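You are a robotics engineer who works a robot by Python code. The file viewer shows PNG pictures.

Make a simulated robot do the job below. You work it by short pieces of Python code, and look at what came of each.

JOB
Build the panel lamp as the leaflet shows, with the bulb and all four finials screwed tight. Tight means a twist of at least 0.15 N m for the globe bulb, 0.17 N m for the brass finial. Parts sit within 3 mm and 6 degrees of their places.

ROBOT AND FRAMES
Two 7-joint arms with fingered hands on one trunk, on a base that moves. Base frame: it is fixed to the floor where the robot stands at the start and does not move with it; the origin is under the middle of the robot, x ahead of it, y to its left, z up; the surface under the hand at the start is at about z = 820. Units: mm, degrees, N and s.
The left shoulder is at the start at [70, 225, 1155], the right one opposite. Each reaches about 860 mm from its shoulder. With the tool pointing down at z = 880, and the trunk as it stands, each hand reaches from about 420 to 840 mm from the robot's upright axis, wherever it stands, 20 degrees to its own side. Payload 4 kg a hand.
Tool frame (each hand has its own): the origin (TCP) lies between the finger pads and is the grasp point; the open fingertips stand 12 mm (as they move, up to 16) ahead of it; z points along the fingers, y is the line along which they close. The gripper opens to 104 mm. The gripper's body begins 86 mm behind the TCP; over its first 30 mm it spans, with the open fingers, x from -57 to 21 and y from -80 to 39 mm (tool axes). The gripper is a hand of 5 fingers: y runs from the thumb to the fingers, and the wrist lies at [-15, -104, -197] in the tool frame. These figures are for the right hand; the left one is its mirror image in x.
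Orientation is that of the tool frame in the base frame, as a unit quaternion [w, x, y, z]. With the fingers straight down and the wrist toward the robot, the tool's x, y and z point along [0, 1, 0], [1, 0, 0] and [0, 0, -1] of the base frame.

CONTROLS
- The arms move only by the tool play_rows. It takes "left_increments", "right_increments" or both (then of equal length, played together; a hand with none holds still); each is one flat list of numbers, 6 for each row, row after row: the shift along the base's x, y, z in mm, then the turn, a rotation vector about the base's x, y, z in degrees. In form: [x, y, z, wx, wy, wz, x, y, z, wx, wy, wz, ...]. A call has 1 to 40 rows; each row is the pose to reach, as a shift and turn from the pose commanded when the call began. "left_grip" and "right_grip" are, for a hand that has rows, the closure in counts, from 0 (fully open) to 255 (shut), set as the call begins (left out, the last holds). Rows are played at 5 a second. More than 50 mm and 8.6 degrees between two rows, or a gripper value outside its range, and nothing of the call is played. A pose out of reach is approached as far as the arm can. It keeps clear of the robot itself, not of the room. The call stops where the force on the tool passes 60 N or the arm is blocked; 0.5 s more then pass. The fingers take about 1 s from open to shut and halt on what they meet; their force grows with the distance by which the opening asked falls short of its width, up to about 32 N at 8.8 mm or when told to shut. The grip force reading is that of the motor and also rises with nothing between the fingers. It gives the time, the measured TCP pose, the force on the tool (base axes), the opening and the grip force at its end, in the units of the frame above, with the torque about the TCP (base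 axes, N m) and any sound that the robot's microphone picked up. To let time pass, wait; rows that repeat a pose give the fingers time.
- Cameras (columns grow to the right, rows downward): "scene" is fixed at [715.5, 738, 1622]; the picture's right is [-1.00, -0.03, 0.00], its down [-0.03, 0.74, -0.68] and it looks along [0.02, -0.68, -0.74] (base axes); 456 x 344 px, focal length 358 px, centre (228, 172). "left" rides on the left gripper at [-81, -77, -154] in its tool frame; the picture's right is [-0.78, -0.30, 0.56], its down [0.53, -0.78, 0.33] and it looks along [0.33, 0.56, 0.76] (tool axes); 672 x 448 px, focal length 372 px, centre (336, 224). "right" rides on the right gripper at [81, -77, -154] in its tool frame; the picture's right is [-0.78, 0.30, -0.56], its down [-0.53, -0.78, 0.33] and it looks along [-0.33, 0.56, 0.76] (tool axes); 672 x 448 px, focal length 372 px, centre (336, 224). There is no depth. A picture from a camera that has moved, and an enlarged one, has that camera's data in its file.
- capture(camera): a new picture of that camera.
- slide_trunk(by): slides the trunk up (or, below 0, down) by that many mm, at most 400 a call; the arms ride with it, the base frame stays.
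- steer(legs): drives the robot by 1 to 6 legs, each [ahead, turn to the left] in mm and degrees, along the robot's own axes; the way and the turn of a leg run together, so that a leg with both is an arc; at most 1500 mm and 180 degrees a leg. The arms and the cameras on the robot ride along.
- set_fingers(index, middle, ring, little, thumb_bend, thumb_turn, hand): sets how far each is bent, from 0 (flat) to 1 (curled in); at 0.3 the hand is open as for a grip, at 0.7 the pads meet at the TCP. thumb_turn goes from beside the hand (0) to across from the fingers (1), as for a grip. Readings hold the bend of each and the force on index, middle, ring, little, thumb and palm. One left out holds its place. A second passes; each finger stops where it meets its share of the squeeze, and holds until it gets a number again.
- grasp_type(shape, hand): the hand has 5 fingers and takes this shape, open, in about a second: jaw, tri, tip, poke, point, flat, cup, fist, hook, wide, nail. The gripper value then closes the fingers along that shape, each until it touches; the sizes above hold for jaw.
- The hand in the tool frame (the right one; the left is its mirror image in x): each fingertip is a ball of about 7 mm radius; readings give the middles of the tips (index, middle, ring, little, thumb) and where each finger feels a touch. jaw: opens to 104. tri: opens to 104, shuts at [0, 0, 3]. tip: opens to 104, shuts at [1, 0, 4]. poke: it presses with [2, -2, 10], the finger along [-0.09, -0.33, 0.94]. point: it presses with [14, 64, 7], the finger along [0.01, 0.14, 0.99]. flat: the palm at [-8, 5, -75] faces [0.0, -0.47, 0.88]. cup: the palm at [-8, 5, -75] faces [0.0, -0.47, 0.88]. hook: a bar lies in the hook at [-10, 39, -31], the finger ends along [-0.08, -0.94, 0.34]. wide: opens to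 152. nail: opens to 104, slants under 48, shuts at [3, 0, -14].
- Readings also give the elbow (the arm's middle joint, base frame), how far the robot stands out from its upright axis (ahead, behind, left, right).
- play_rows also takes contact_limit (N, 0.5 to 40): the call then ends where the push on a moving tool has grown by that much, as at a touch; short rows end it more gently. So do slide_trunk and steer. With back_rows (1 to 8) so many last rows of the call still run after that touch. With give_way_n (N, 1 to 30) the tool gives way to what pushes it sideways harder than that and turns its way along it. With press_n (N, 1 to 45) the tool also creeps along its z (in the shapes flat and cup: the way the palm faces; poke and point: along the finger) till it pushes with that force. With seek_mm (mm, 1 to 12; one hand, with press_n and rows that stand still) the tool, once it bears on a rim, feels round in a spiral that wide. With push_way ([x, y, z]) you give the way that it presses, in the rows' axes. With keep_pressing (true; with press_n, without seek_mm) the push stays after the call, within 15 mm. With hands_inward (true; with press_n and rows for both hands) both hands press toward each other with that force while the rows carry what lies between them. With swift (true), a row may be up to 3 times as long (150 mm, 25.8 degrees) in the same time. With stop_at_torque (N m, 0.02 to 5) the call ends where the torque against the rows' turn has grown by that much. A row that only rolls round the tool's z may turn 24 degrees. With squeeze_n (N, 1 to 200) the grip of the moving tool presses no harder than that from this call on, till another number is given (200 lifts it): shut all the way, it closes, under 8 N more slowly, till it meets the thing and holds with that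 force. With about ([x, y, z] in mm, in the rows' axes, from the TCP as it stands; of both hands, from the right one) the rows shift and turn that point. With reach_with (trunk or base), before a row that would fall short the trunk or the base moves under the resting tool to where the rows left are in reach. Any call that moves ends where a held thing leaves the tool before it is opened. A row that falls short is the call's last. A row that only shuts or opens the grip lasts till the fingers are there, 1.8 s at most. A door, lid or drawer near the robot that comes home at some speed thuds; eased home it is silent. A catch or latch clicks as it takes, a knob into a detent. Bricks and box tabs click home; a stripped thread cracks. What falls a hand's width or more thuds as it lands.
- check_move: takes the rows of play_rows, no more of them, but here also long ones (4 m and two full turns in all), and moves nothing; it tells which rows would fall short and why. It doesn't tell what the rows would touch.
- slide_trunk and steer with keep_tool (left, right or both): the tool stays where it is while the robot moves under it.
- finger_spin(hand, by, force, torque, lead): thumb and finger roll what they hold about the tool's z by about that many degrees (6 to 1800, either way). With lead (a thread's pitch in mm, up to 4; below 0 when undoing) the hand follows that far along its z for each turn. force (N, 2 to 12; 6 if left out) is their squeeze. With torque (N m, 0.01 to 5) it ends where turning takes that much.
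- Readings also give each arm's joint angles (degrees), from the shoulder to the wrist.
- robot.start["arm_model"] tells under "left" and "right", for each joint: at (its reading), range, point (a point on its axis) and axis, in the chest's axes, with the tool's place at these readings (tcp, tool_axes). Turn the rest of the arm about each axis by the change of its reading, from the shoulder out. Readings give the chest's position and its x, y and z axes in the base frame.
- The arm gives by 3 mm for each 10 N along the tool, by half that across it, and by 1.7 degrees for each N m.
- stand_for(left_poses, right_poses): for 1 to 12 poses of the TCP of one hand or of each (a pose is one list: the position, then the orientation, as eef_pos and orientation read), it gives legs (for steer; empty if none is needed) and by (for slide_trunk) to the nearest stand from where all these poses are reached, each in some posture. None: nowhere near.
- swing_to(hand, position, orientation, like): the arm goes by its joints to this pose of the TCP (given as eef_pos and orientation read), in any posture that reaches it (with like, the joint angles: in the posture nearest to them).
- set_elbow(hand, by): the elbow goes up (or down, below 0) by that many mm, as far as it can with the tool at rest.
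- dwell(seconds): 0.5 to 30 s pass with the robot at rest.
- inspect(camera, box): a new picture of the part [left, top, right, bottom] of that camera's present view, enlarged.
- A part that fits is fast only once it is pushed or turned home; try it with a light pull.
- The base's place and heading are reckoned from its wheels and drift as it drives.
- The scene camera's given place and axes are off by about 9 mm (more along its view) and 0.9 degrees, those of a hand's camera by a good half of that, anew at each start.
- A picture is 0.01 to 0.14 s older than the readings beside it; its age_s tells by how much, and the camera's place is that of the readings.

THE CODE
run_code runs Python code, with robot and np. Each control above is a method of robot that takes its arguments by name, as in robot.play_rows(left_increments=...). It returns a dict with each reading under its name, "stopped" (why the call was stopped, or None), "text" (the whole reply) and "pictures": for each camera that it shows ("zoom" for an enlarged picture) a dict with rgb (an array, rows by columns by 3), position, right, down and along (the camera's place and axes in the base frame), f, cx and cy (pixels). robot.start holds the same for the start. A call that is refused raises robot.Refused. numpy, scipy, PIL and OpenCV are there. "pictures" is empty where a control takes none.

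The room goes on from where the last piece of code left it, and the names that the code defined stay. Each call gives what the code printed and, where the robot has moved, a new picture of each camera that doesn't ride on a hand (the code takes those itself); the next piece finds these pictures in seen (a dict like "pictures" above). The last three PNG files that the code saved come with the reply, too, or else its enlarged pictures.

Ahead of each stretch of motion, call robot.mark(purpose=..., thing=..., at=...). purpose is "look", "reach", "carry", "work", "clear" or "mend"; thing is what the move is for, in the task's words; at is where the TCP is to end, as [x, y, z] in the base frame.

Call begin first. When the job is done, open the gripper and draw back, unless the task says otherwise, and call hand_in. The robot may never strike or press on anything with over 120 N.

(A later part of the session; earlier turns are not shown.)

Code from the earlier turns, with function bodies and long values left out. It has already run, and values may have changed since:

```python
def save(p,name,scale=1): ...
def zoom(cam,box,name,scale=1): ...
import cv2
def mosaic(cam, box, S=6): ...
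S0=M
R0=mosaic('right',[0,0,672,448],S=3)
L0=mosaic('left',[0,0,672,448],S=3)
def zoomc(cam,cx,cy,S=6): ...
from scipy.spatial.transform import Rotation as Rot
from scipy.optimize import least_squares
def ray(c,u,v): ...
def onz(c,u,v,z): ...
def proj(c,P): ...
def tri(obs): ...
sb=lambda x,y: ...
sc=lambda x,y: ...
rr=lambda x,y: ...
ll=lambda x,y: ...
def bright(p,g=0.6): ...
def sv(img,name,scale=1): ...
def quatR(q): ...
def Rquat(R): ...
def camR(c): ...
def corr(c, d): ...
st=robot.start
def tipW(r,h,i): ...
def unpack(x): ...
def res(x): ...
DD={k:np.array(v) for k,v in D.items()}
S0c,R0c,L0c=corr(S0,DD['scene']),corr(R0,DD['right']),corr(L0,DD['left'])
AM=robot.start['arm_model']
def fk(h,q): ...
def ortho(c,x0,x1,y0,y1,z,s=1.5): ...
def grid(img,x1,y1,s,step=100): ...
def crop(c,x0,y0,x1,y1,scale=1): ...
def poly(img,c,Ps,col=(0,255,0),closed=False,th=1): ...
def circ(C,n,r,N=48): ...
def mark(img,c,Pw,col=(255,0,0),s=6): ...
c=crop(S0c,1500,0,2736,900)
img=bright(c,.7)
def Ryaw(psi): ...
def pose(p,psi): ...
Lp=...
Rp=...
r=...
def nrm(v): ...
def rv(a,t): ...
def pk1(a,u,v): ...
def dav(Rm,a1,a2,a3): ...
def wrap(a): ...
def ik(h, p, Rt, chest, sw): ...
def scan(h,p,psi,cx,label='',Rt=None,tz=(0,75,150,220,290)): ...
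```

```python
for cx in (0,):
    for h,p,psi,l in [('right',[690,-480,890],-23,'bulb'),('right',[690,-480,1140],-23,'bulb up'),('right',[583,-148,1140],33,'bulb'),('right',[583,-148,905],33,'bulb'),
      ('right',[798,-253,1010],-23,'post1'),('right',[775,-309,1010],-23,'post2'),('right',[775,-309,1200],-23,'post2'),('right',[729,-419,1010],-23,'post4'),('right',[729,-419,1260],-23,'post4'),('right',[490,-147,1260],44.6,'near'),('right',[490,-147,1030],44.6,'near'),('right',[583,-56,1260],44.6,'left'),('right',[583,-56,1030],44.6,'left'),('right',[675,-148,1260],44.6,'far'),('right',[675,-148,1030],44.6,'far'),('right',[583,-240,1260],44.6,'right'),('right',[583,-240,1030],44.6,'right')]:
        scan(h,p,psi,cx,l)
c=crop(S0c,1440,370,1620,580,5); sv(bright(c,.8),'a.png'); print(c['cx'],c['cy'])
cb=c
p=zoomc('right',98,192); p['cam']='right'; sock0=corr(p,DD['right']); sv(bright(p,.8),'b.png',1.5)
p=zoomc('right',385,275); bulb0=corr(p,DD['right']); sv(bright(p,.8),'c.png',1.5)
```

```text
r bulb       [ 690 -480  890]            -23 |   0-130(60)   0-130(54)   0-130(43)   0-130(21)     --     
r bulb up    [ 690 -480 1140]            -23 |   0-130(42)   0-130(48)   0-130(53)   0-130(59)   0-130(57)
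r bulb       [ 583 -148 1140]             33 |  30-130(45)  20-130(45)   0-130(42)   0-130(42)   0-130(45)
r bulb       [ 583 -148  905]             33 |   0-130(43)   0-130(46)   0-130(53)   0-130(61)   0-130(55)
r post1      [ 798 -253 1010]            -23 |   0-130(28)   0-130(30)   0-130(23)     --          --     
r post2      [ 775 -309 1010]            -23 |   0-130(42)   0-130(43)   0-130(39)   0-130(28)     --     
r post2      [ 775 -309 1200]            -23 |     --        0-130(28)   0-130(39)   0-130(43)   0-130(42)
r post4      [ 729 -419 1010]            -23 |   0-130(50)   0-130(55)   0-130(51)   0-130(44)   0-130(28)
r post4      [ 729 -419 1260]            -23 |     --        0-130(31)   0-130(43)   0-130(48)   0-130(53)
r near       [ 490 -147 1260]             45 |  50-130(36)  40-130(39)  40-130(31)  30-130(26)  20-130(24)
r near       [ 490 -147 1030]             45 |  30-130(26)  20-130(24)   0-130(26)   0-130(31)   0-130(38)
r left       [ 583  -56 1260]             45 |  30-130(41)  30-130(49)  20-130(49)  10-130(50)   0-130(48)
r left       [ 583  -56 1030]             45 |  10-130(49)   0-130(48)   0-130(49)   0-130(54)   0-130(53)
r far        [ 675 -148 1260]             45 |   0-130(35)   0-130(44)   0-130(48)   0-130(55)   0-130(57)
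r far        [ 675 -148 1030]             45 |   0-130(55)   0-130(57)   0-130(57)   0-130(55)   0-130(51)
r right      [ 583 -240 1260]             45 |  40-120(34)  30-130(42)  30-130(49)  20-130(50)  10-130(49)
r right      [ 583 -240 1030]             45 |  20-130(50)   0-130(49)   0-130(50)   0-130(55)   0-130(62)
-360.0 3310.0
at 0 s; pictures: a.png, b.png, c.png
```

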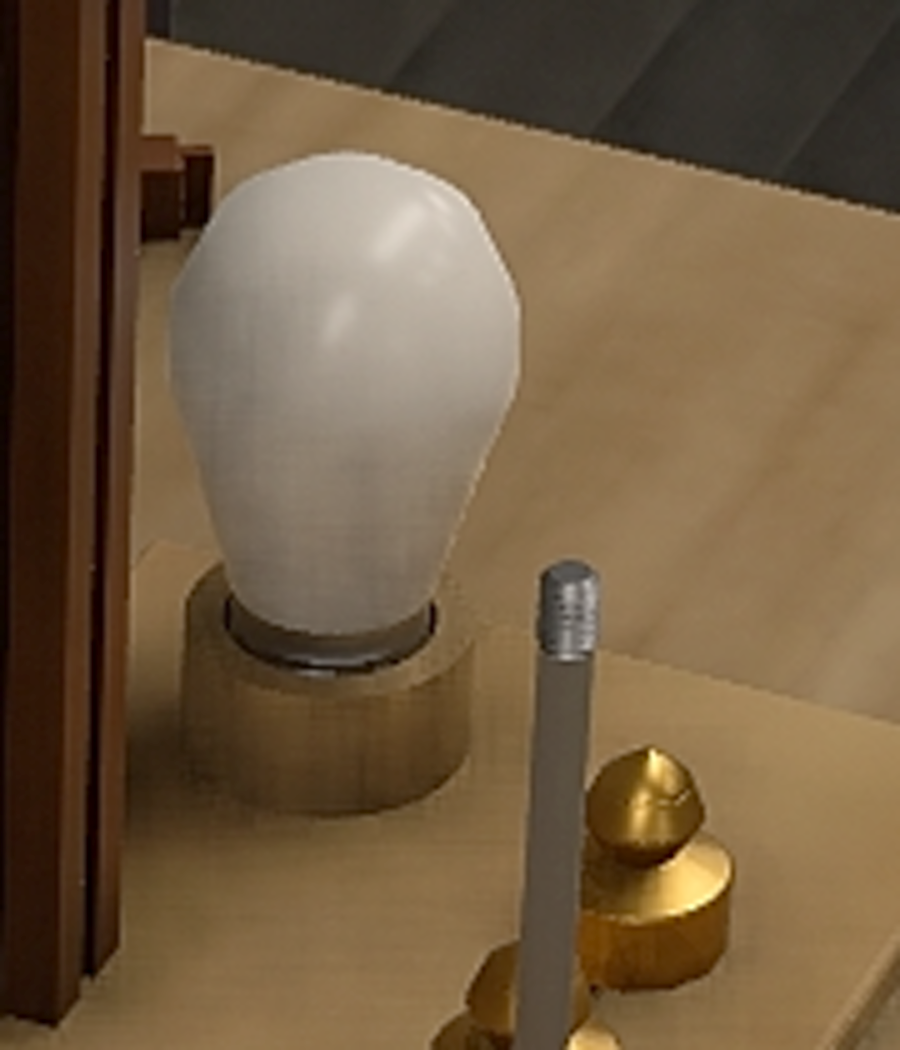

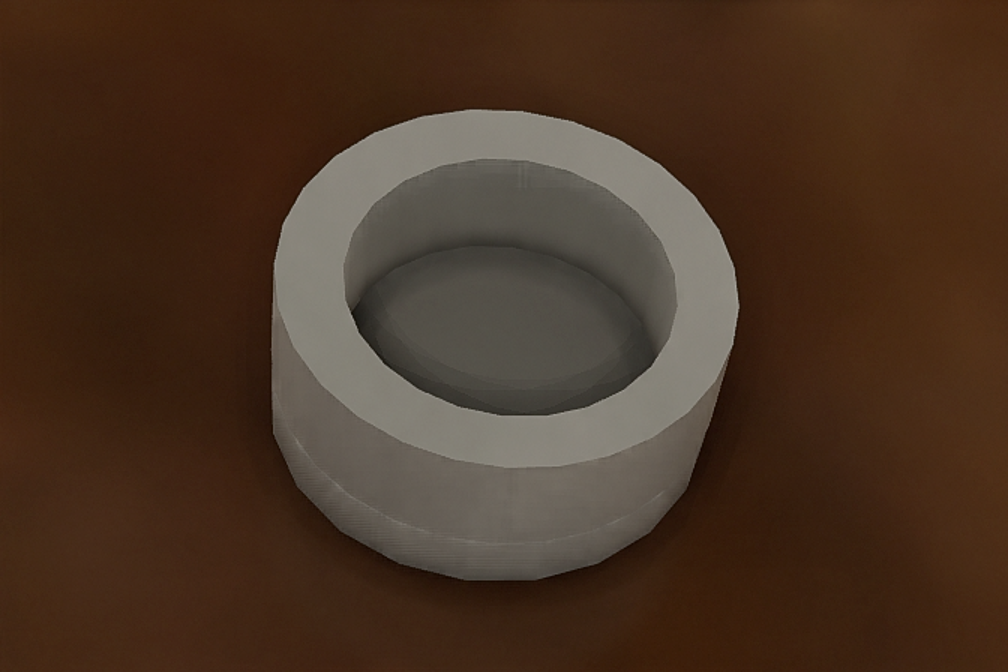

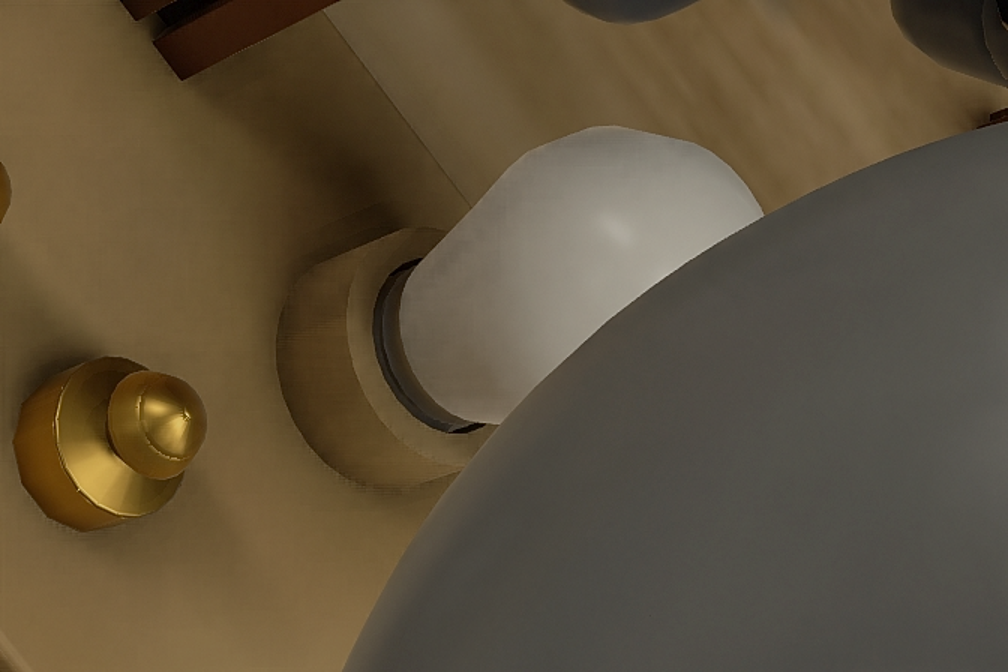

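```python
def scaled(c,s):
    d=dict(c); d['f']=c['f']*s; d['cx']=c['cx']*s; d['cy']=c['cy']*s; return d
def circres(c,uvs,xy,z,r):
    return [np.linalg.norm(onz(c,u,v,z)[:2]-xy)-r for u,v in uvs]
b0=scaled(bulb0,1.5); s0=scaled(sock0,1.5)
def f(x):
    xy=x[:2];r=x[2];zt=x[3];zb=x[4]
    return circres(b0,[(347,310),(365,255),(420,227),(360,385),(400,445),(450,470)],xy,zt,r)+circres(b0,[(277,360),(295,285),(310,445),(380,488)],xy,zb,r)+\
      circres(cb,[(185,615),(474,630),(330,697),(220,565),(240,680),(420,683)],xy,zt,r)+circres(cb,[(328,815),(220,790),(430,790)],xy,zb,r)
s=least_squares(f,[690,-480,18,845,824]); print(s.x,np.round(s.fun,2))
bx,by=s.x[:2]
def zon(c,u,v,xy):
    o,d=ray(c,u,v); t=((np.array(xy)-o[:2])@d[:2])/(d[:2]@d[:2]); Pw=o+t*d; return Pw,t
Pw,t=zon(cb,345.5,335,[bx,by]); print('globe',Pw,'dia',351/cb['f']*((Pw-cb['position'])@cb['along']))
print('top sil',zon(cb,348,152,[bx,by])[0])
print('neck dia',205/cb['f']*((Pw-cb['position'])@cb['along']))
def f(x):
    xy=np.array([582.7,-148.0])+x[:2]
    return circres(s0,[(472,110),(572,121),(692,193),(738,305),(697,407),(518,468),(402,443),(280,330),(274,265),(333,158)],xy,x[2],x[3])+circres(s0,[(485,159),(560,168),(664,245),(677,305),(625,391),(545,415),(458,406),(352,322),(344,270),(373,205)],xy,x[2],x[4])+circres(s0,[(273,430),(340,530),(467,580),(535,580),(650,530)],xy,x[5],x[3])+circres(s0,[(478,246),(560,258),(625,300),(385,275)],xy,x[6],x[4])+[x[0]*3,x[1]*3]
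s=least_squares(f,[0,0,870,19,14,848,855]); print(s.x,np.round(s.fun,2))
```

```text
[ 690.51 -475.56   18.35  842.18  824.55] [-1.04  0.07  1.41 -1.42 -0.41  0.62 -1.09 -0.02 -1.15 -0.12 -0.56  1.43  0.21 -0.7   0.02  1.19  0.44  0.12  1.  ]
globe [ 689.15 -475.52  883.42] dia 44.529344532855426
top sil [ 689.87 -475.54  909.26]
neck dia 26.007167034858576
[ -0.08   0.16 882.54  19.08  13.7  851.79 862.63] [-0.04  0.   -0.1  -0.26  0.01 -0.16  0.05  0.45  0.08  0.07  0.02 -0.   -0.   -0.16  0.03 -0.18 -0.07  0.19  0.05  0.11  0.    0.05  0.04  0.04 -0.23 -0.08
  0.03  0.02  0.05 -0.23  0.47]
at 0 s; pictures: none, as the robot has not moved
```

```python
from scipy.spatial.transform import Slerp
from scipy.ndimage import gaussian_filter1d
cmd={h:[np.array(st[h+'_eef_pos'],float),Ryaw(0)] for h in ('left','right')}
LOG=[]; last=st
def rd(h,r=None):
    r=r or last; return np.array(r[h+'_eef_pos'],float),quatR(r[h+'_orientation'])
def yawof(Rm): return np.degrees(np.arctan2(Rm[1,1],Rm[0,1]))
def Rtilt(psi,tx=0,ty=0):
    # tx: about tool x (positive -> z toward -y), ty about tool y
    return Ryaw(psi)@Rot.from_rotvec(np.radians([tx,ty,0])).as_matrix()
def cnt(w): return int(round(255*(1-w/104.)))
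def path(h,wps,v=42,w=7.5,rad=25,n=None,ease=2.0):
    P=[cmd[h][0]]+[np.array(a[0],float) for a in wps]
    Rs=[cmd[h][1]]
    for a in wps: Rs.append(Rs[-1] if a[1] is None else (Ryaw(a[1]) if np.isscalar(a[1]) else a[1]))
    vs=[(a[2] if len(a)>2 else v) for a in wps]
    # dense sampling in time (rows)
    Pd=[P[0]];Q=[Rot.from_matrix(Rs[0]).as_quat()];K=20
    for i in range(len(wps)):
        ang=np.degrees(Rot.from_matrix(Rs[i+1]@Rs[i].T).magnitude())
        T=max(np.linalg.norm(P[i+1]-P[i])/vs[i],ang/w,0.05); m=max(int(np.ceil(T*K)),1)
        sl=Slerp([0,1],Rot.from_matrix([Rs[i],Rs[i+1]]))
        for t in np.linspace(0,1,m+1)[1:]:
            Pd.append(P[i]+t*(P[i+1]-P[i])); q=sl(t).as_quat(); Q.append(q if q@Q[-1]>0 else -q)
    Pd=np.array(Pd);Q=np.array(Q)
    W=max(int(ease*K),1); k=np.ones(W)/W
    sm=lambda A:np.stack([np.convolve(np.concatenate([[A[0,j]]*(W-1),A[:,j],[A[-1,j]]*(W-1)]),k,'valid') for j in range(A.shape[1])],1)
    Pd,Q=sm(Pd),sm(Q)
    N=n or max(int(np.ceil((len(Pd)-1)/K)),1)
    idx=np.linspace(0,len(Pd)-1,N+1)[1:]
    ip=lambda A:np.stack([np.interp(idx,np.arange(len(A)),A[:,j]) for j in range(A.shape[1])],1)
    return ip(Pd),Rot.from_quat(ip(Q)).as_matrix()
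def rows(h,pr):
    Pd,Rs=pr; out=[]
    for p,Rm in zip(Pd,Rs): out+=[float(x) for x in p-cmd[h][0]]+[float(x) for x in np.degrees(Rot.from_matrix(Rm@cmd[h][1].T).as_rotvec())]
    return out
def show(r,hs=('left','right')):
    for h in hs:
        p,Rm=rd(h,r)
        print(f"{h}: pos {p} d_cmd {p-cmd[h][0]} yaw {yawof(Rm):.1f} dR {np.degrees(Rot.from_matrix(Rm@cmd[h][1].T).as_rotvec())} F {r[h+'_contact_force']} T {r[h+'_wrist_torque']} open {r[h+'_opening']} gf {r[h+'_grasp_force']} ff {r[h+'_finger forces']}")
        print('   q',r[h+'_joint angles'],'elbow',r[h+'_elbow'],'tips',r[h+'_fingertips'])
    known_=set(st.keys())
    ex={k:v for k,v in r.items() if k not in known_}
    print('t',r.get('t'),'stopped',r['stopped'],'chest',r.get('chest position'),ex)
def after(r,hs,resync=False):
    global last
    last=r; LOG.append({k:v for k,v in r.items() if k!='pictures'})
    if r['stopped'] or resync:
        for h in hs:
            cmd[h]=[rd(h,r)[0],rd(h,r)[1] if np.degrees(Rot.from_matrix(rd(h,r)[1]@cmd[h][1].T).magnitude())>0.6 else cmd[h][1]]
    show(r,hs); return r
def play(L=None,R=None,lg=None,rg=None,check=False,hold=0,resync=False,pk={},**kw):
    prs={}
    for h,wp in (('left',L),('right',R)):
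        if wp is not None: prs[h]=path(h,wp,**pk)
    if len(prs)==2:
        N=max(len(p[0]) for p in prs.values())
        prs={h:path(h,wp,n=N,**pk) for h,wp in (('left',L),('right',R))}
    args={}
    for h,pr in prs.items():
        rw=rows(h,pr); args[h+'_increments']=rw+rw[-6:]*hold
    if check:
        r=robot.check_move(**args); print(len(rw)//6,'rows:',r['text']); return r
    if lg is not None: args['left_grip']=lg
    if rg is not None: args['right_grip']=rg
    r=robot.play_rows(**args,**kw)
    for h,pr in prs.items(): cmd[h]=[pr[0][-1].copy(),pr[1][-1].copy()]
    return after(r,list(prs),resync)
def trunk(by,**kw):
    r=robot.slide_trunk(by=by,**kw)
    for h in cmd:
        if kw.get('keep_tool') not in (h,'both'): cmd[h][0]=cmd[h][0]+[0,0,by]
    return after(r,['left','right'])
def camAt(h,p,Rm):
    sg=1 if h=='right' else -1
    return dict(position=np.array(p)+Rm@[81*sg,-77,-154],right=Rm@nrm([-.777,.297*sg,-.556*sg]),down=Rm@nrm([-.535*sg,-.777,.3325]),along=Rm@nrm([-.3337*sg,.556,.761]),f=371.8,cx=336,cy=224)
RODS={'far':[674.9,-148.4],'near':[490.1,-147.3],'right':[582.9,-240.1],'left':[583.5,-55.9]}
for p,Rm in (([520,230,1120],Rtilt(-55,-15)),([500,230,1150],Rtilt(-60,-20)),([480,200,1150],Rtilt(-55,-25))):
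    c=camAt('left',p,Rm); print(c['position'],{k:proj(c,v+[1058]).round() for k,v in RODS.items()},proj(c,[583,-148,880]).round())
    scan('left',p,0,0,Rt=Rm,tz=(140,))
```

```text
[ 388.13  277.12 1248.82] {'far': array([375.,  36.]), 'near': array([526., -42.]), 'right': array([455., -42.]), 'left': array([419.,  57.])} [495. 113.]
l            [ 520  230 1120]              0 |   0-130(34)
[ 367.34  297.78 1268.38] {'far': array([370.,  96.]), 'near': array([496.,  34.]), 'right': array([437.,  31.]), 'left': array([409., 115.])} [481. 160.]
l            [ 500  230 1150]              0 |  10-130(32)
[ 336.29  264.02 1257.03] {'far': array([388., 120.]), 'near': array([516.,  65.]), 'right': array([461.,  57.]), 'left': array([420., 144.])} [502. 190.]
l            [ 480  200 1150]              0 |   0-130(22)
at 0 s; pictures: none, as the robot has not moved
```

```python
Lw=[([490,215,1020],Rtilt(-58,-25))]
Rw=[([600,-440,1060],-10),([690,-476,1000],-15),([690,-475.6,950],-15)]
play(L=Lw,R=Rw,check=True)
robot.mark(purpose='reach',thing='globe bulb',at=[690,-475.6,887])
r=robot.grasp_type(shape='tip',hand='right'); after(r,['right'])
r=play(L=Lw,R=Rw,rg=cnt(70))
VIEWS={}
def grab(cam,name,S=3,box=None):
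    if S==1: c=robot.capture(camera=cam)['pictures'][cam]
    else: c=mosaic(cam,box or ([0,0,456,344] if cam=='scene' else [0,0,672,448]),S)
    c=dict(c); c['cam']=cam; VIEWS[name]=c
    if cam!='scene': c['tcp']=rd(cam); c['cmd']=[cmd[cam][0].copy(),cmd[cam][1].copy()]; c['tips']=np.array(last[cam+'_fingertips'])
    return c
def C(c):
    if isinstance(c,str): c=VIEWS[c]
    return corr(c,DD[c['cam']])
VIEWS.update(S0=S0,R0=R0,L0=L0)
R1=grab('right','R1'); L1=grab('left','L1')
sv(bright(R1,.75),'a.png',.66); sv(bright(L1,.75),'b.png',.66)
```

```text
11 rows: every row is in reach
left fingertips at the last pose, as now bent (base frame): [[514.0, 166.0, 1042.0], [529.0, 174.0, 1041.0], [543.0, 183.0, 1045.0], [550.0, 201.0, 1061.0], [463.0, 259.0, 993.0]]
right fingertips at the last pose, as now bent (base frame): [[747.0, -485.0, 946.0], [744.0, -501.0, 945.0], [739.0, -518.0, 949.0], [733.0, -532.0, 968.0], [632.0, -460.0, 947.0]]
right: pos [ 520.1 -303.2 1073.7] d_cmd [-0.1  0.   0. ] yaw 0.0 dR [-0.08 -0.08  0.  ] F [0.1, -0.3, 0.9] T [0.0, 0.01, -0.02] open 103.3 gf 0.0 ff [0.1, 0.1, 0.0, 0.0, 0.1, 0.0]
   q [52.8, 42.4, -13.1, 115.5, 49.6, -114.4, 29.0] elbow [279.1, -442.6, 1021.3] tips [[0.6, 57.9, 3.4], [-9.5, -4.0, -42.1], [-24.6, -7.8, -50.5], [-36.3, -9.2, -55.7], [0.3, -58.8, 1.8]]
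t 0.9 stopped None chest [0.6, -0.4, 1155.6] {}
left: pos [ 491.   214.2 1019.8] d_cmd [ 1.  -0.8 -0.2] yaw -57.7 dR [-0.22 -0.17  0.27] F [-0.6, 0.1, -0.3] T [-0.04, 0.0, 0.0] open 103.9 gf 0.1 ff [0.0, 0.1, 0.0, 0.0, 0.0, 0.0]
   q [25.8, 50.2, -3.1, 117.0, 92.0, -71.2, -23.9] elbow [179.6, 477.7, 968.8] tips [[-6.1, 57.6, 3.1], [11.1, 59.5, 4.8], [27.3, 59.5, 0.2], [43.1, 57.0, -19.1], [-0.5, -58.6, 2.0]]
right: pos [ 688.3 -476.3  949.2] d_cmd [-1.7 -0.7 -0.8] yaw -15.0 dR [-0.07  0.09  0.05] F [0.4, 0.6, 0.4] T [0.02, 0.0, 0.04] open 71.3 gf 0.0 ff [0.0, 0.0, 0.0, 0.0, 0.1, 0.0]
   q [59.3, 42.6, -26.3, 63.0, 39.8, -76.4, 13.1] elbow [291.5, -441.7, 1041.4] tips [[-0.8, 42.4, 3.7], [-8.8, -3.4, -47.7], [-25.1, -7.4, -55.1], [-36.2, -8.3, -61.9], [0.2, -43.4, 2.9]]
t 3.6 stopped None chest [-0.2, 0.6, 1152.2] {"left joints allow a turn about the tool's z of": [170.0, -160.0], "right joints allow a turn about the tool's z of": [80.0, -50.0]}
at 4 s; pictures: scene, a.png, b.png
```

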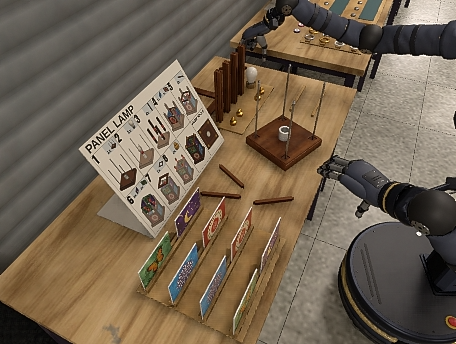

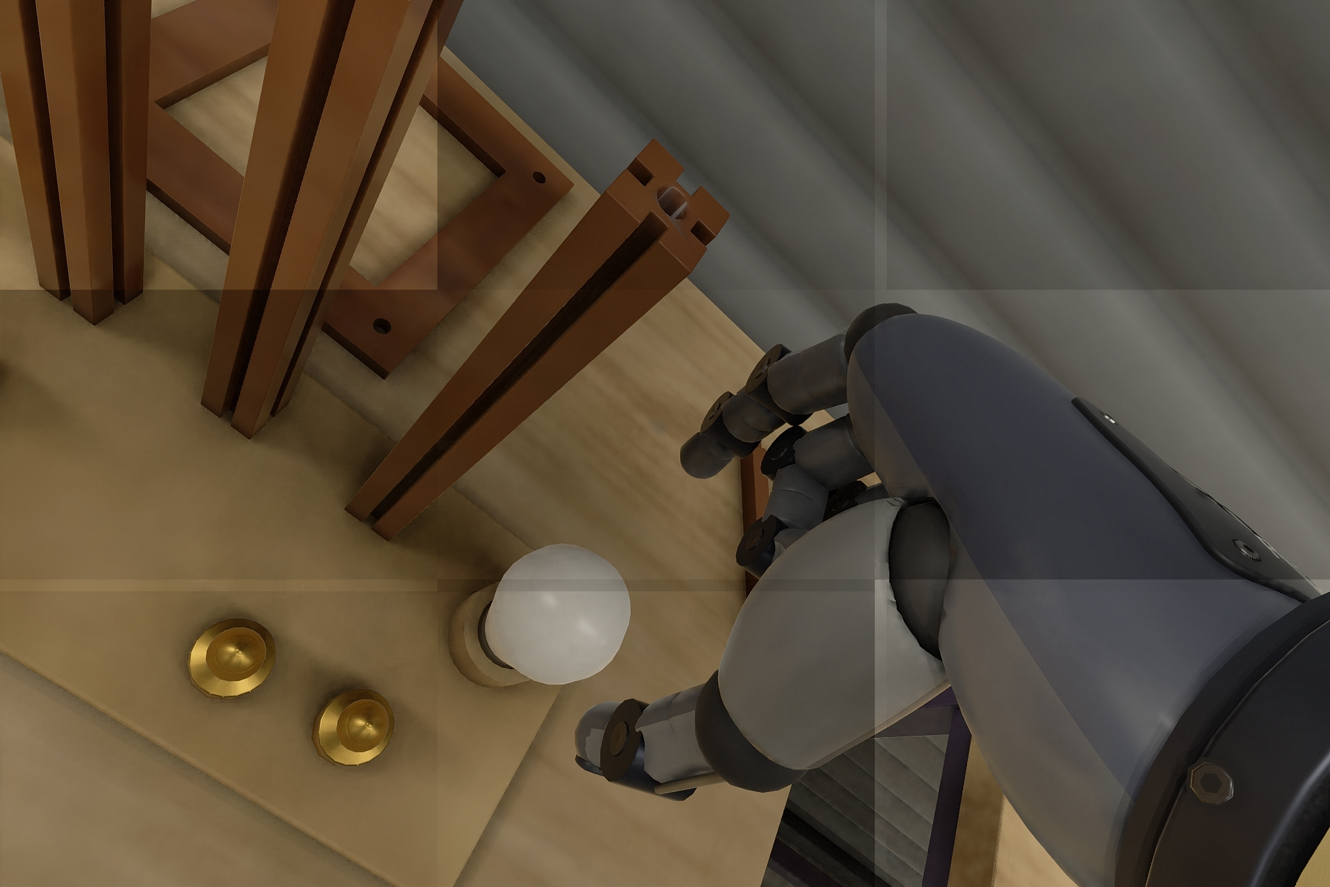

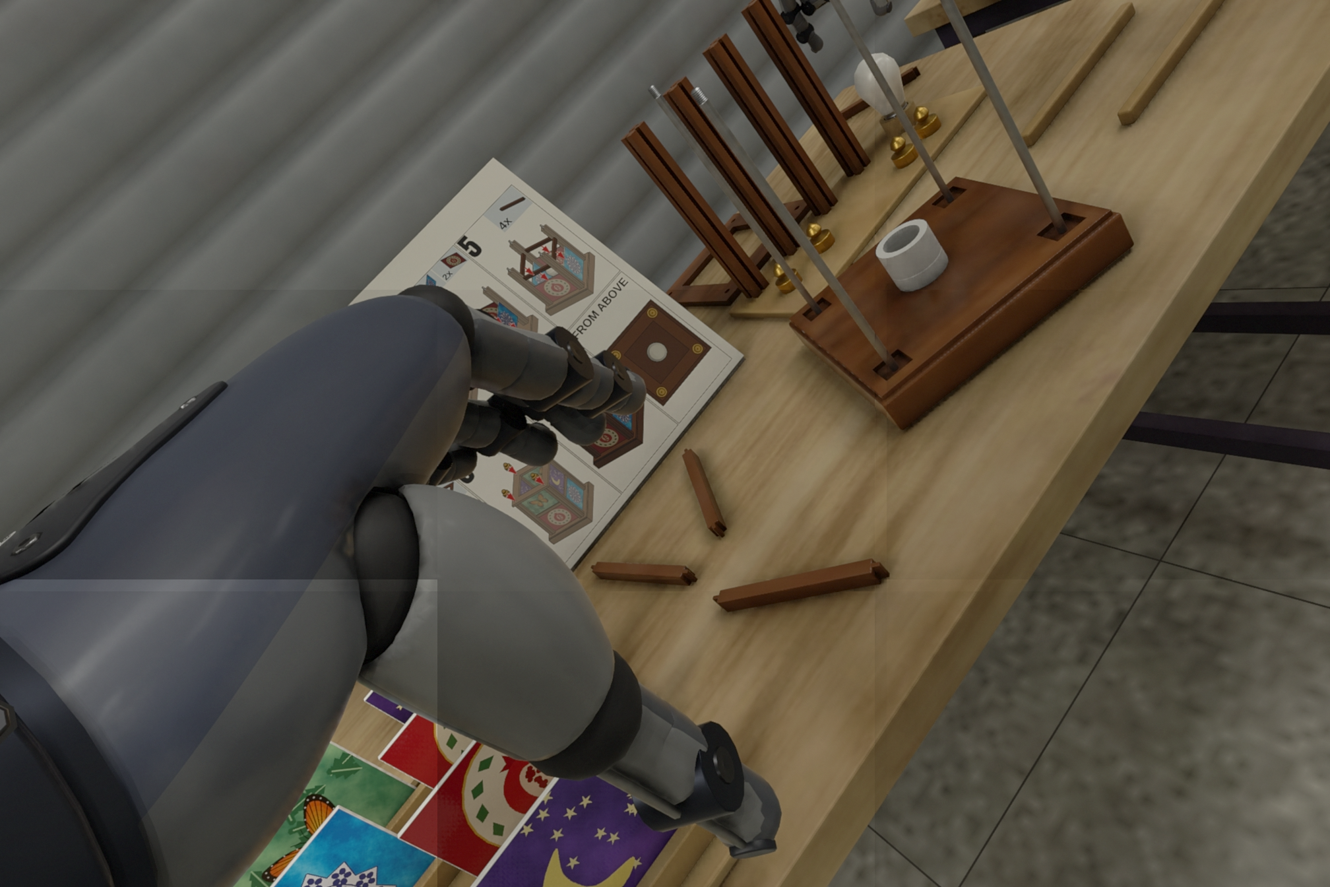

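```python
lib=r'''
def mosaic(cam,box,S=6):
    base=robot.capture(camera=cam)['pictures'][cam]
    H,W=base['rgb'].shape[:2]; tw,th=W/S,H/S
    l,t,rr_,b=[int(round(v)) for v in box]; l=max(l,0);t=max(t,0);rr_=min(rr_,W);b=min(b,H)
    out=np.zeros((int((b-t)*S),int((rr_-l)*S),3),np.float32); wt=np.zeros(out.shape[:2],np.float32)
    f0,cx0,cy0=base['f'],base['cx'],base['cy']
    nx=max(int(np.ceil((rr_-l-tw)/(tw-2)-1e-6))+1,1) if rr_-l>tw else 1
    ny=max(int(np.ceil((b-t-th)/(th-2)-1e-6))+1,1) if b-t>th else 1
    for y in np.linspace(t,max(b-th,t),ny):
        for x in np.linspace(l,max(rr_-tw,l),nx):
            x0=min(x,W-tw);y0=min(y,H-th)
            p=robot.inspect(camera=cam,box=[float(x0),float(y0),float(x0+tw),float(y0+th)])['pictures']['zoom']
            k=p['f']/f0
            im=p['rgb'].astype(np.float32)
            ref=base['rgb'][int(round(y0)):int(round(y0+th)),int(round(x0)):int(round(x0+tw))].astype(np.float32)
            im*=(ref.mean((0,1))/im.mean((0,1)))
            A=np.array([[S/k,0,(cx0-p['cx']/k-l)*S],[0,S/k,(cy0-p['cy']/k-t)*S]]); A[:,2]+=0.5*S/k-0.5
            sz=(out.shape[1],out.shape[0])
            w=cv2.warpAffine(im,A,sz,flags=cv2.INTER_CUBIC,borderMode=cv2.BORDER_REPLICATE)
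            m0=np.minimum.outer(np.minimum(np.arange(im.shape[0])+1,np.arange(im.shape[0])[::-1]+1),np.minimum(np.arange(im.shape[1])+1,np.arange(im.shape[1])[::-1]+1)).astype(np.float32)
            m=cv2.warpAffine(np.minimum(m0,60)**2,A,sz,flags=cv2.INTER_LINEAR)
            out+=w*m[...,None]; wt+=m
    d=dict(base); d['rgb']=np.clip(out/np.maximum(wt,1e-6)[...,None],0,255).astype(np.uint8); d['f']=f0*S; d['cx']=(cx0-l)*S; d['cy']=(cy0-t)*S; d['S']=S
    return d
def RZ(a):
    a=np.radians(a);return np.array([[np.cos(a),-np.sin(a),0],[np.sin(a),np.cos(a),0],[0,0,1]])
def frame6(p):
    # x,y,z,yaw,tilt about base x, tilt about base y
    return np.array(p[:3],float), Rot.from_rotvec(np.radians([p[4],p[5],0])).as_matrix()@RZ(p[3])
class G:
    # geometry in a local frame
    def __init__(s): s.p=[];s.t=[];s.id=[];s.boxes=[];s.cyl=[];s.n=0;s.tag=[]
    def seg(s,a,b,n=4,tag='',m=0.15):
        a=np.array(a,float);b=np.array(b,float);u=np.linspace(m,1-m,n)[:,None] if n>1 else np.array([[.5]])
        s.p.append(a+u*(b-a));s.t.append(np.tile(nrm(b-a),(n,1)));s.id+=[s.n]*n;s.n+=1;s.tag+=[tag]*n
    def circle(s,c,r,n=24,tag=''):
        a=np.linspace(0,2*np.pi,n,endpoint=False)+.05
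        s.p.append(np.array(c)+r*np.stack([np.cos(a),np.sin(a),0*a],1));s.t.append(np.stack([-np.sin(a),np.cos(a),0*a],1));s.id+=list(s.n+np.arange(n)*4//n);s.n+=4;s.tag+=[tag]*n
    def loop(s,pl,z,n=3,tag='',m=.2):
        for i in range(len(pl)): s.seg(list(pl[i])+[z],list(pl[(i+1)%len(pl)])+[z],n,tag,m)
    def box(s,lo,hi): s.boxes.append((np.array(lo,float),np.array(hi,float)))
    def sil(s,xy,r,z0,z1,cam,n=10,tag=''):
        d=np.array(cam[:2])-xy;L=np.linalg.norm(d);d/=L;e=np.array([-d[1],d[0]]);k=min(r/L,.99)
        for sg in (1,-1):
            q=np.array(xy)+r*(k*d+sg*np.sqrt(1-k*k)*e); s.seg(list(q)+[z0],list(q)+[z1],n,tag,.03)
    def cylocc(s,xy,r,z0,z1): s.cyl.append((np.array(xy,float),r,z0,z1))
def sq(a,b=None,c=(0,0)):
    b=a if b is None else b; return [(c[0]+a,c[1]+b),(c[0]-a,c[1]+b),(c[0]-a,c[1]-b),(c[0]+a,c[1]-b)]
def g_post(P,cam):
    w,gw,gd,L,hr=P['post']; a=w/2;g=gw/2;o=G()
    for k in range(4):
        Rk=RZ(90*k); T=lambda x,y,z:Rk@np.array([x,y,z])
        o.seg(T(a,a,0),T(a,a,L),16,'v',.02)
        for sg in (1,-1):
            o.seg(T(a,sg*g,0),T(a,sg*g,L),12,'g',.03)
            for z,tg in ((0,'b'),(L,'t')): o.seg(T(a,sg*g,z),T(a,sg*a,z),3,tg,.25)
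            o.seg(T(a,sg*g,L),T(a-gd,sg*g,L),1,'tg')
        o.seg(T(a-gd,g,L),T(a-gd,-g,L),1,'tg')
        c=np.array([T(g,g,0),T(a,a,L)]);o.box(c.min(0),c.max(0))
    o.box([-a+gd,-a+gd,0],[a-gd,a-gd,L]); o.circle([0,0,L],hr,12,'h')
    return o
def g_lamp(P,cam):
    sp,rr_,rt,pw,so,si,sz,bw=P['lampd'];o=G()   # origin: middle of the base's top face
    for c in sq(sp/2):
        o.sil(np.array(c),rr_,6,rt-12,cam,16,'rod'); o.cylocc(c,rr_,-5,rt-1)
        o.loop(sq(pw/2,c=c),0,3,'pocket'); o.circle([c[0],c[1],rt],P['rodtip'][0],8,'tip')
    o.circle([0,0,sz],so,24,'sock');o.circle([0,0,sz],si,24,'sock');o.cylocc([0,0],so,0,sz)
    o.box([-bw/2,-bw/2,-30],[bw/2,bw/2,-.1])
    return o
def g_panel(P,cam):
    w,h,t=P['panel'];o=G()   # local y along the width, origin: middle of the top edge
    for sx in (1,-1):
        o.seg([sx*t/2,-w/2,0],[sx*t/2,w/2,0],12,'t',.04);o.seg([sx*t/2,-w/2,-h],[sx*t/2,w/2,-h],12,'b',.04)
        for sy in (1,-1): o.seg([sx*t/2,sy*w/2,0],[sx*t/2,sy*w/2,-h],12,'s',.04)
    o.box([-t/2,-w/2,-h],[t/2,w/2,0]);return o
def g_rail(P,cam):
    L,w,h,Lt,tt=P['rail'];o=G()   # local y along the length, origin: middle of the underside
    for z,tg in ((0,'b'),(h,'t')):
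        for sx in (1,-1):
            o.seg([sx*w/2,-L/2,z],[sx*w/2,L/2,z],12,tg,.03)
            for sy in (1,-1):
                o.seg([sx*w/2,sy*L/2,z],[sx*tt/2,sy*L/2,z],1,tg+'e');o.seg([sx*tt/2,sy*L/2,z],[sx*tt/2,sy*Lt/2,z],2,tg+'e',.35)
        for sy in (1,-1): o.seg([-tt/2,sy*Lt/2,z],[tt/2,sy*Lt/2,z],1,tg+'e')
    for sx in (1,-1):
        for sy in (1,-1):
            o.seg([sx*w/2,sy*L/2,0],[sx*w/2,sy*L/2,h],2,'v',.3);o.seg([sx*tt/2,sy*Lt/2,0],[sx*tt/2,sy*Lt/2,h],2,'v',.3)
    o.box([-w/2,-L/2,0],[w/2,L/2,h]);o.box([-tt/2,-Lt/2,0],[tt/2,Lt/2,h]);return o
def g_frame(P,cam):
    wo,wi,t,hr=P['frame'];sp=P['lampd'][0];o=G()   # origin: middle of the underside
    for z,tg in ((0,'b'),(t,'t')):
        o.loop(sq(wo/2),z,14,tg+'o',.04);o.loop(sq(wi/2),z,10,tg+'i',.05)
    for c in sq(sp/2): o.circle([c[0],c[1],t],hr,12,'h')
    for sg in (1,-1):
        a,b=sorted([sg*wi/2,sg*wo/2]);o.box([a,-wo/2,0],[b,wo/2,t]);o.box([-wo/2,a,0],[wo/2,b,t])
    return o
GEO={'post':g_post,'lamp':g_lamp,'panel':g_panel,'rail':g_rail,'frame':g_frame}
def kind(n): return n.split('_')[0]
def viewcam(vn,P):
    c=VIEWS[vn]; d=np.array(P['cam_'+c['cam']])
    o=corr(c,d)
    if 'v_'+vn in P: o=corr(o,P['v_'+vn])
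    if c['cam']=='scene' and 'drift' in P and c.get('stand',0)>0:
        dx,dy,da=P['drift'];Rz=RZ(da);piv=np.array([583,-148,0.])
        o['position']=Rz@(o['position']-piv)+piv+[dx,dy,0]
        for k in ('right','down','along'): o[k]=Rz@o[k]
    return o
def samples(n,P,c):
    t,Rm=frame6(P[n]); o=GEO[kind(n)](P,Rm.T@(c['position']-t))
    return np.concatenate(o.p)@Rm.T+t,np.concatenate(o.t)@Rm.T,o
def occluded(Pw,c,names,P):
    occ=np.zeros(len(Pw),bool)
    for n in names:
        t,Rm=frame6(P[n]);o0=Rm.T@(c['position']-t);o=GEO[kind(n)](P,o0);d=(Pw-t)@Rm-o0;d=np.where(np.abs(d)<1e-9,1e-9,d)
        for lo,hi in o.boxes:
            a=(lo+.08-o0)/d;b=(hi-.08-o0)/d;t0=np.minimum(a,b).max(1);t1=np.maximum(a,b).min(1)
            occ|=(t0<t1)&(t0<1)&(t1>0)
        for xy,r,z0,z1 in o.cyl:
            q=o0[:2]-xy;A=(d[:,:2]**2).sum(1);B=d[:,:2]@q;Cc=q@q-(r-.15)**2;D_=B*B-A*Cc;sD=np.sqrt(np.maximum(D_,0))
            a=(z0+.1-o0[2])/d[:,2];b=(z1-.1-o0[2])/d[:,2]
            t0=np.maximum((-B-sD)/A,np.minimum(a,b));t1=np.minimum((-B+sD)/A,np.maximum(a,b))
            occ|=(D_>0)&(t0<t1)&(t0<1)&(t1>0)
    return occ
def prep(vn):
    c=VIEWS[vn]
    if 'F' not in c: c['F']=cv2.GaussianBlur((255*(c['rgb']/255.)**.75).astype(np.float32),(0,0),0.9)
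    return c['F']
def measure(vn,n,P,W,occn,skip=(),thr=1.2,excl=None):
    c=viewcam(vn,P);F=prep(vn);Pw,Tw,o=samples(n,P,c)
    uv=proj(c,Pw);tg=proj(c,Pw+Tw*.1)-uv;sc_=np.linalg.norm(tg,axis=1);tg/=sc_[:,None]+1e-12;nn=np.stack([-tg[:,1],tg[:,0]],1)
    dep=(Pw-c['position'])@c['along'];ppm=c['f']/np.maximum(dep,1)
    Wp=np.clip(W*ppm,2.0,40)
    ok=(dep>20)&(uv[:,0]>Wp+4)&(uv[:,1]>Wp+4)&(uv[:,0]<F.shape[1]-Wp-4)&(uv[:,1]<F.shape[0]-Wp-4)&~occluded(Pw,c,occn,P)&~np.isin(o.tag,list(skip))
    if excl is not None: ok&=~excl(vn,n,Pw,uv,c)
    idx=[];tar=[];wt=[]
    for i in np.where(ok)[0]:
        s=np.arange(-np.ceil(Wp[i])-1.5,np.ceil(Wp[i])+1.6,.5);tt=np.linspace(-1,1,7)*np.clip(sc_[i]*10*(0.5 if o.tag[i] in('h','tip','tg','te','be') else 1.2),1,6)
        g=(uv[i]-.5+s[None,:,None]*nn[i]+tt[:,None,None]*tg[i]).astype(np.float32)
        im=cv2.remap(F,g[...,0],g[...,1],cv2.INTER_LINEAR);pr=im.mean(0)
        gr=np.linalg.norm(pr[2:]-pr[:-2],axis=1)/1.7;ss=s[1:-1]
        pk=np.where((gr[1:-1]>=gr[:-2])&(gr[1:-1]>gr[2:])&(gr[1:-1]>thr))[0]+1
        if not len(pk): continue
        j=pk[np.argmax(np.sqrt(gr[pk])*np.exp(-.5*(ss[pk]/(Wp[i]*.7))**2))]
        gt=np.linalg.norm(im[-1,j+1]-im[0,j+1])/1.7/(2*tt[-1])
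        if gt>.5*gr[j]: continue
        d=ss[j]+.25*(gr[j-1]-gr[j+1])/(gr[j-1]-2*gr[j]+gr[j+1]-1e-9)
        idx.append(i);tar.append(uv[i]+d*nn[i]);wt.append(min(gr[j]/4,1)**.5)
    idx=np.array(idx,int)
    if not len(idx): return None
    ids=np.array(o.id)[idx];cntm=np.bincount(ids)[ids]
    sig=np.hypot(.45,.08*ppm[idx])
    return dict(v=vn,n=n,idx=idx,tar=np.array(tar),nn=nn[idx],sig=sig,w=np.array(wt)/np.sqrt(np.maximum(cntm/2.5,1)),ppm=ppm[idx],tot=int(ok.sum()))
def fit(P,pairs,free,Ws=(2,1,.6,.4),extra=None,occ=None,skip={},verbose=True,excl=None):
    # free: name -> (sigmas (0 = fixed), mean or None)
    P={k:np.array(v,float) for k,v in P.items()};keys=[]
    for k,sg in free.items():
        mu=None
        if isinstance(sg,tuple): sg,mu=sg
        if k not in P: P[k]=np.zeros(len(sg))
        mu=P[k].copy() if mu is None else np.array(mu,float)
        keys+=[(k,i,sg[i],mu[i]) for i in range(len(sg)) if sg[i]>0]
    def mres(m,P):
        c=viewcam(m['v'],P);Pw=samples(m['n'],P,c)[0][m['idx']];return ((proj(c,Pw)-m['tar'])*m['nn']).sum(1)/m['sig']
    for W in Ws:
        ms=[]
        for vn,n in pairs:
            oc=occ if occ is not None else list({b for a,b in pairs})
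            m=measure(vn,n,P,W,list(set(oc)|{n}),skip.get((vn,n),skip.get(n,())),excl=excl)
            if m: ms.append(m)
        for it in range(3):
            rs=[mres(m,P) for m in ms];J=[]
            for m,r0 in zip(ms,rs):
                Jm=np.zeros((len(r0),len(keys)))
                for a,(k,i,_,_) in enumerate(keys):
                    if k.startswith('v_') and k!='v_'+m['v']: continue
                    if k.startswith('cam_') and k!='cam_'+VIEWS[m['v']]['cam']: continue
                    if '_' in k and kind(k) in GEO and k!=m['n']: continue
                    P[k][i]+=1e-3;Jm[:,a]=(mres(m,P)-r0)/1e-3;P[k][i]-=1e-3
                J.append(Jm)
            r=np.concatenate(rs) if rs else np.zeros(0);J=np.concatenate(J) if J else np.zeros((0,len(keys)))
            cs=np.concatenate([np.maximum(1.2,W*.35*m['ppm']/m['sig']) for m in ms]) if ms else r
            w=(np.concatenate([m['w'] for m in ms]) if ms else r)/np.sqrt(1+(r/cs)**2)/(cs/1.2)
            A=[J*w[:,None],np.diag([1/k[2] for k in keys])];b=[r*w,np.array([(P[k][i]-mu)/sg for k,i,sg,mu in keys])]
            if extra:
                e0=np.array(extra(P));Je=np.zeros((len(e0),len(keys)))
                for a,(k,i,_,_) in enumerate(keys): P[k][i]+=1e-3;Je[:,a]=(np.array(extra(P))-e0)/1e-3;P[k][i]-=1e-3
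                we=1/np.sqrt(1+(e0/3)**2);A.append(Je*we[:,None]);b.append(e0*we)
            A=np.concatenate(A);b=np.concatenate(b);dx=-np.linalg.lstsq(A,b,rcond=None)[0]
            for a,(k,i,_,_) in enumerate(keys): P[k][i]+=dx[a]
    sd=np.sqrt(np.diag(np.linalg.inv(A.T@A)));global LASTM;LASTM=ms
    if verbose:
        out=[]
        for m in ms:
            r=mres(m,P)*m['sig']/m['ppm'];out.append(f"{m['v']}/{m['n']} {len(r)}/{m['tot']} {np.median(np.abs(r)):.2f}")
        print('; '.join(out))
        for k in free: print(' ',k,P[k],'+-',np.array([sd[a] for a,kk in enumerate(keys) if kk[0]==k]))
    return P
def overlay(vn,names,P,box=None,scale=1,occ=None,g=.7,margin=25,center=None,maxw=1300):
    c=viewcam(vn,P)
    if center is not None:
        Pc,rad=center;uv=proj(c,Pc);rp=rad*c['f']/((np.array(Pc)-c['position'])@c['along']);box=[uv[0]-rp,uv[1]-rp,uv[0]+rp,uv[1]+rp];scale=maxw/(2*rp)
    if box is None:
        uv=np.concatenate([proj(c,samples(n,P,c)[0]) for n in names]);H,W=c['rgb'].shape[:2]
        box=[max(uv[:,0].min()-margin,0),max(uv[:,1].min()-margin,0),min(uv[:,0].max()+margin,W),min(uv[:,1].max()+margin,H)]
        scale=min(maxw/(box[2]-box[0]),maxw*.75/(box[3]-box[1]),4)
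    c=crop(c,*box,scale);img=bright(c,g)
    for n in names:
        Pw,Tw,o=samples(n,P,c);vis=~occluded(Pw,c,list(set(occ or names)|{n}),P)
        for p,t in zip(Pw[vis],Tw[vis]):
            if (p-c['position'])@c['along']>20: poly(img,c,[p-t*.7,p+t*.7],(0,255,0))
    global LASTC;LASTC=c
    return img
def hcat(ims):
    H=max(i.shape[0] for i in ims);return np.concatenate([np.pad(i,((0,H-i.shape[0]),(0,4),(0,0))) for i in ims],1)
'''
open('lib1.py','w').write(lib); exec(lib)
S1=grab('scene','S1',6,[195,10,350,215])
PP={'cam_scene':DD['scene'],'cam_right':DD['right'],'cam_left':DD['left'],
 'post':[20,4.2,4,200,3.8],'lampd':[130.2,3,207,22,19,13.8,31.5,165],'rodtip':[2.],'panel':[115.5,90,3],'rail':[108,10,12,116,3],'frame':[160,100,8,4],
 'lamp_':[582.8,-148,850.8,44.65,0,0],
 'post_1':[798.4,-253.4,824.3,-23,0,0],'post_2':[775.4,-309,824.3,-23,0,0],'post_3':[752.2,-364.2,824.3,-23,0,0],'post_4':[729,-419.5,824.3,-23,0,0]}
nm=['lamp_','post_1','post_2','post_3','post_4']
sv(overlay('S1',nm,PP),'a.png'); sv(overlay('R1',nm[2:],PP),'b.png'); sv(overlay('L1',nm,PP),'c.png')
```

```text
at 4 s; pictures: a.png, b.png, c.png
```

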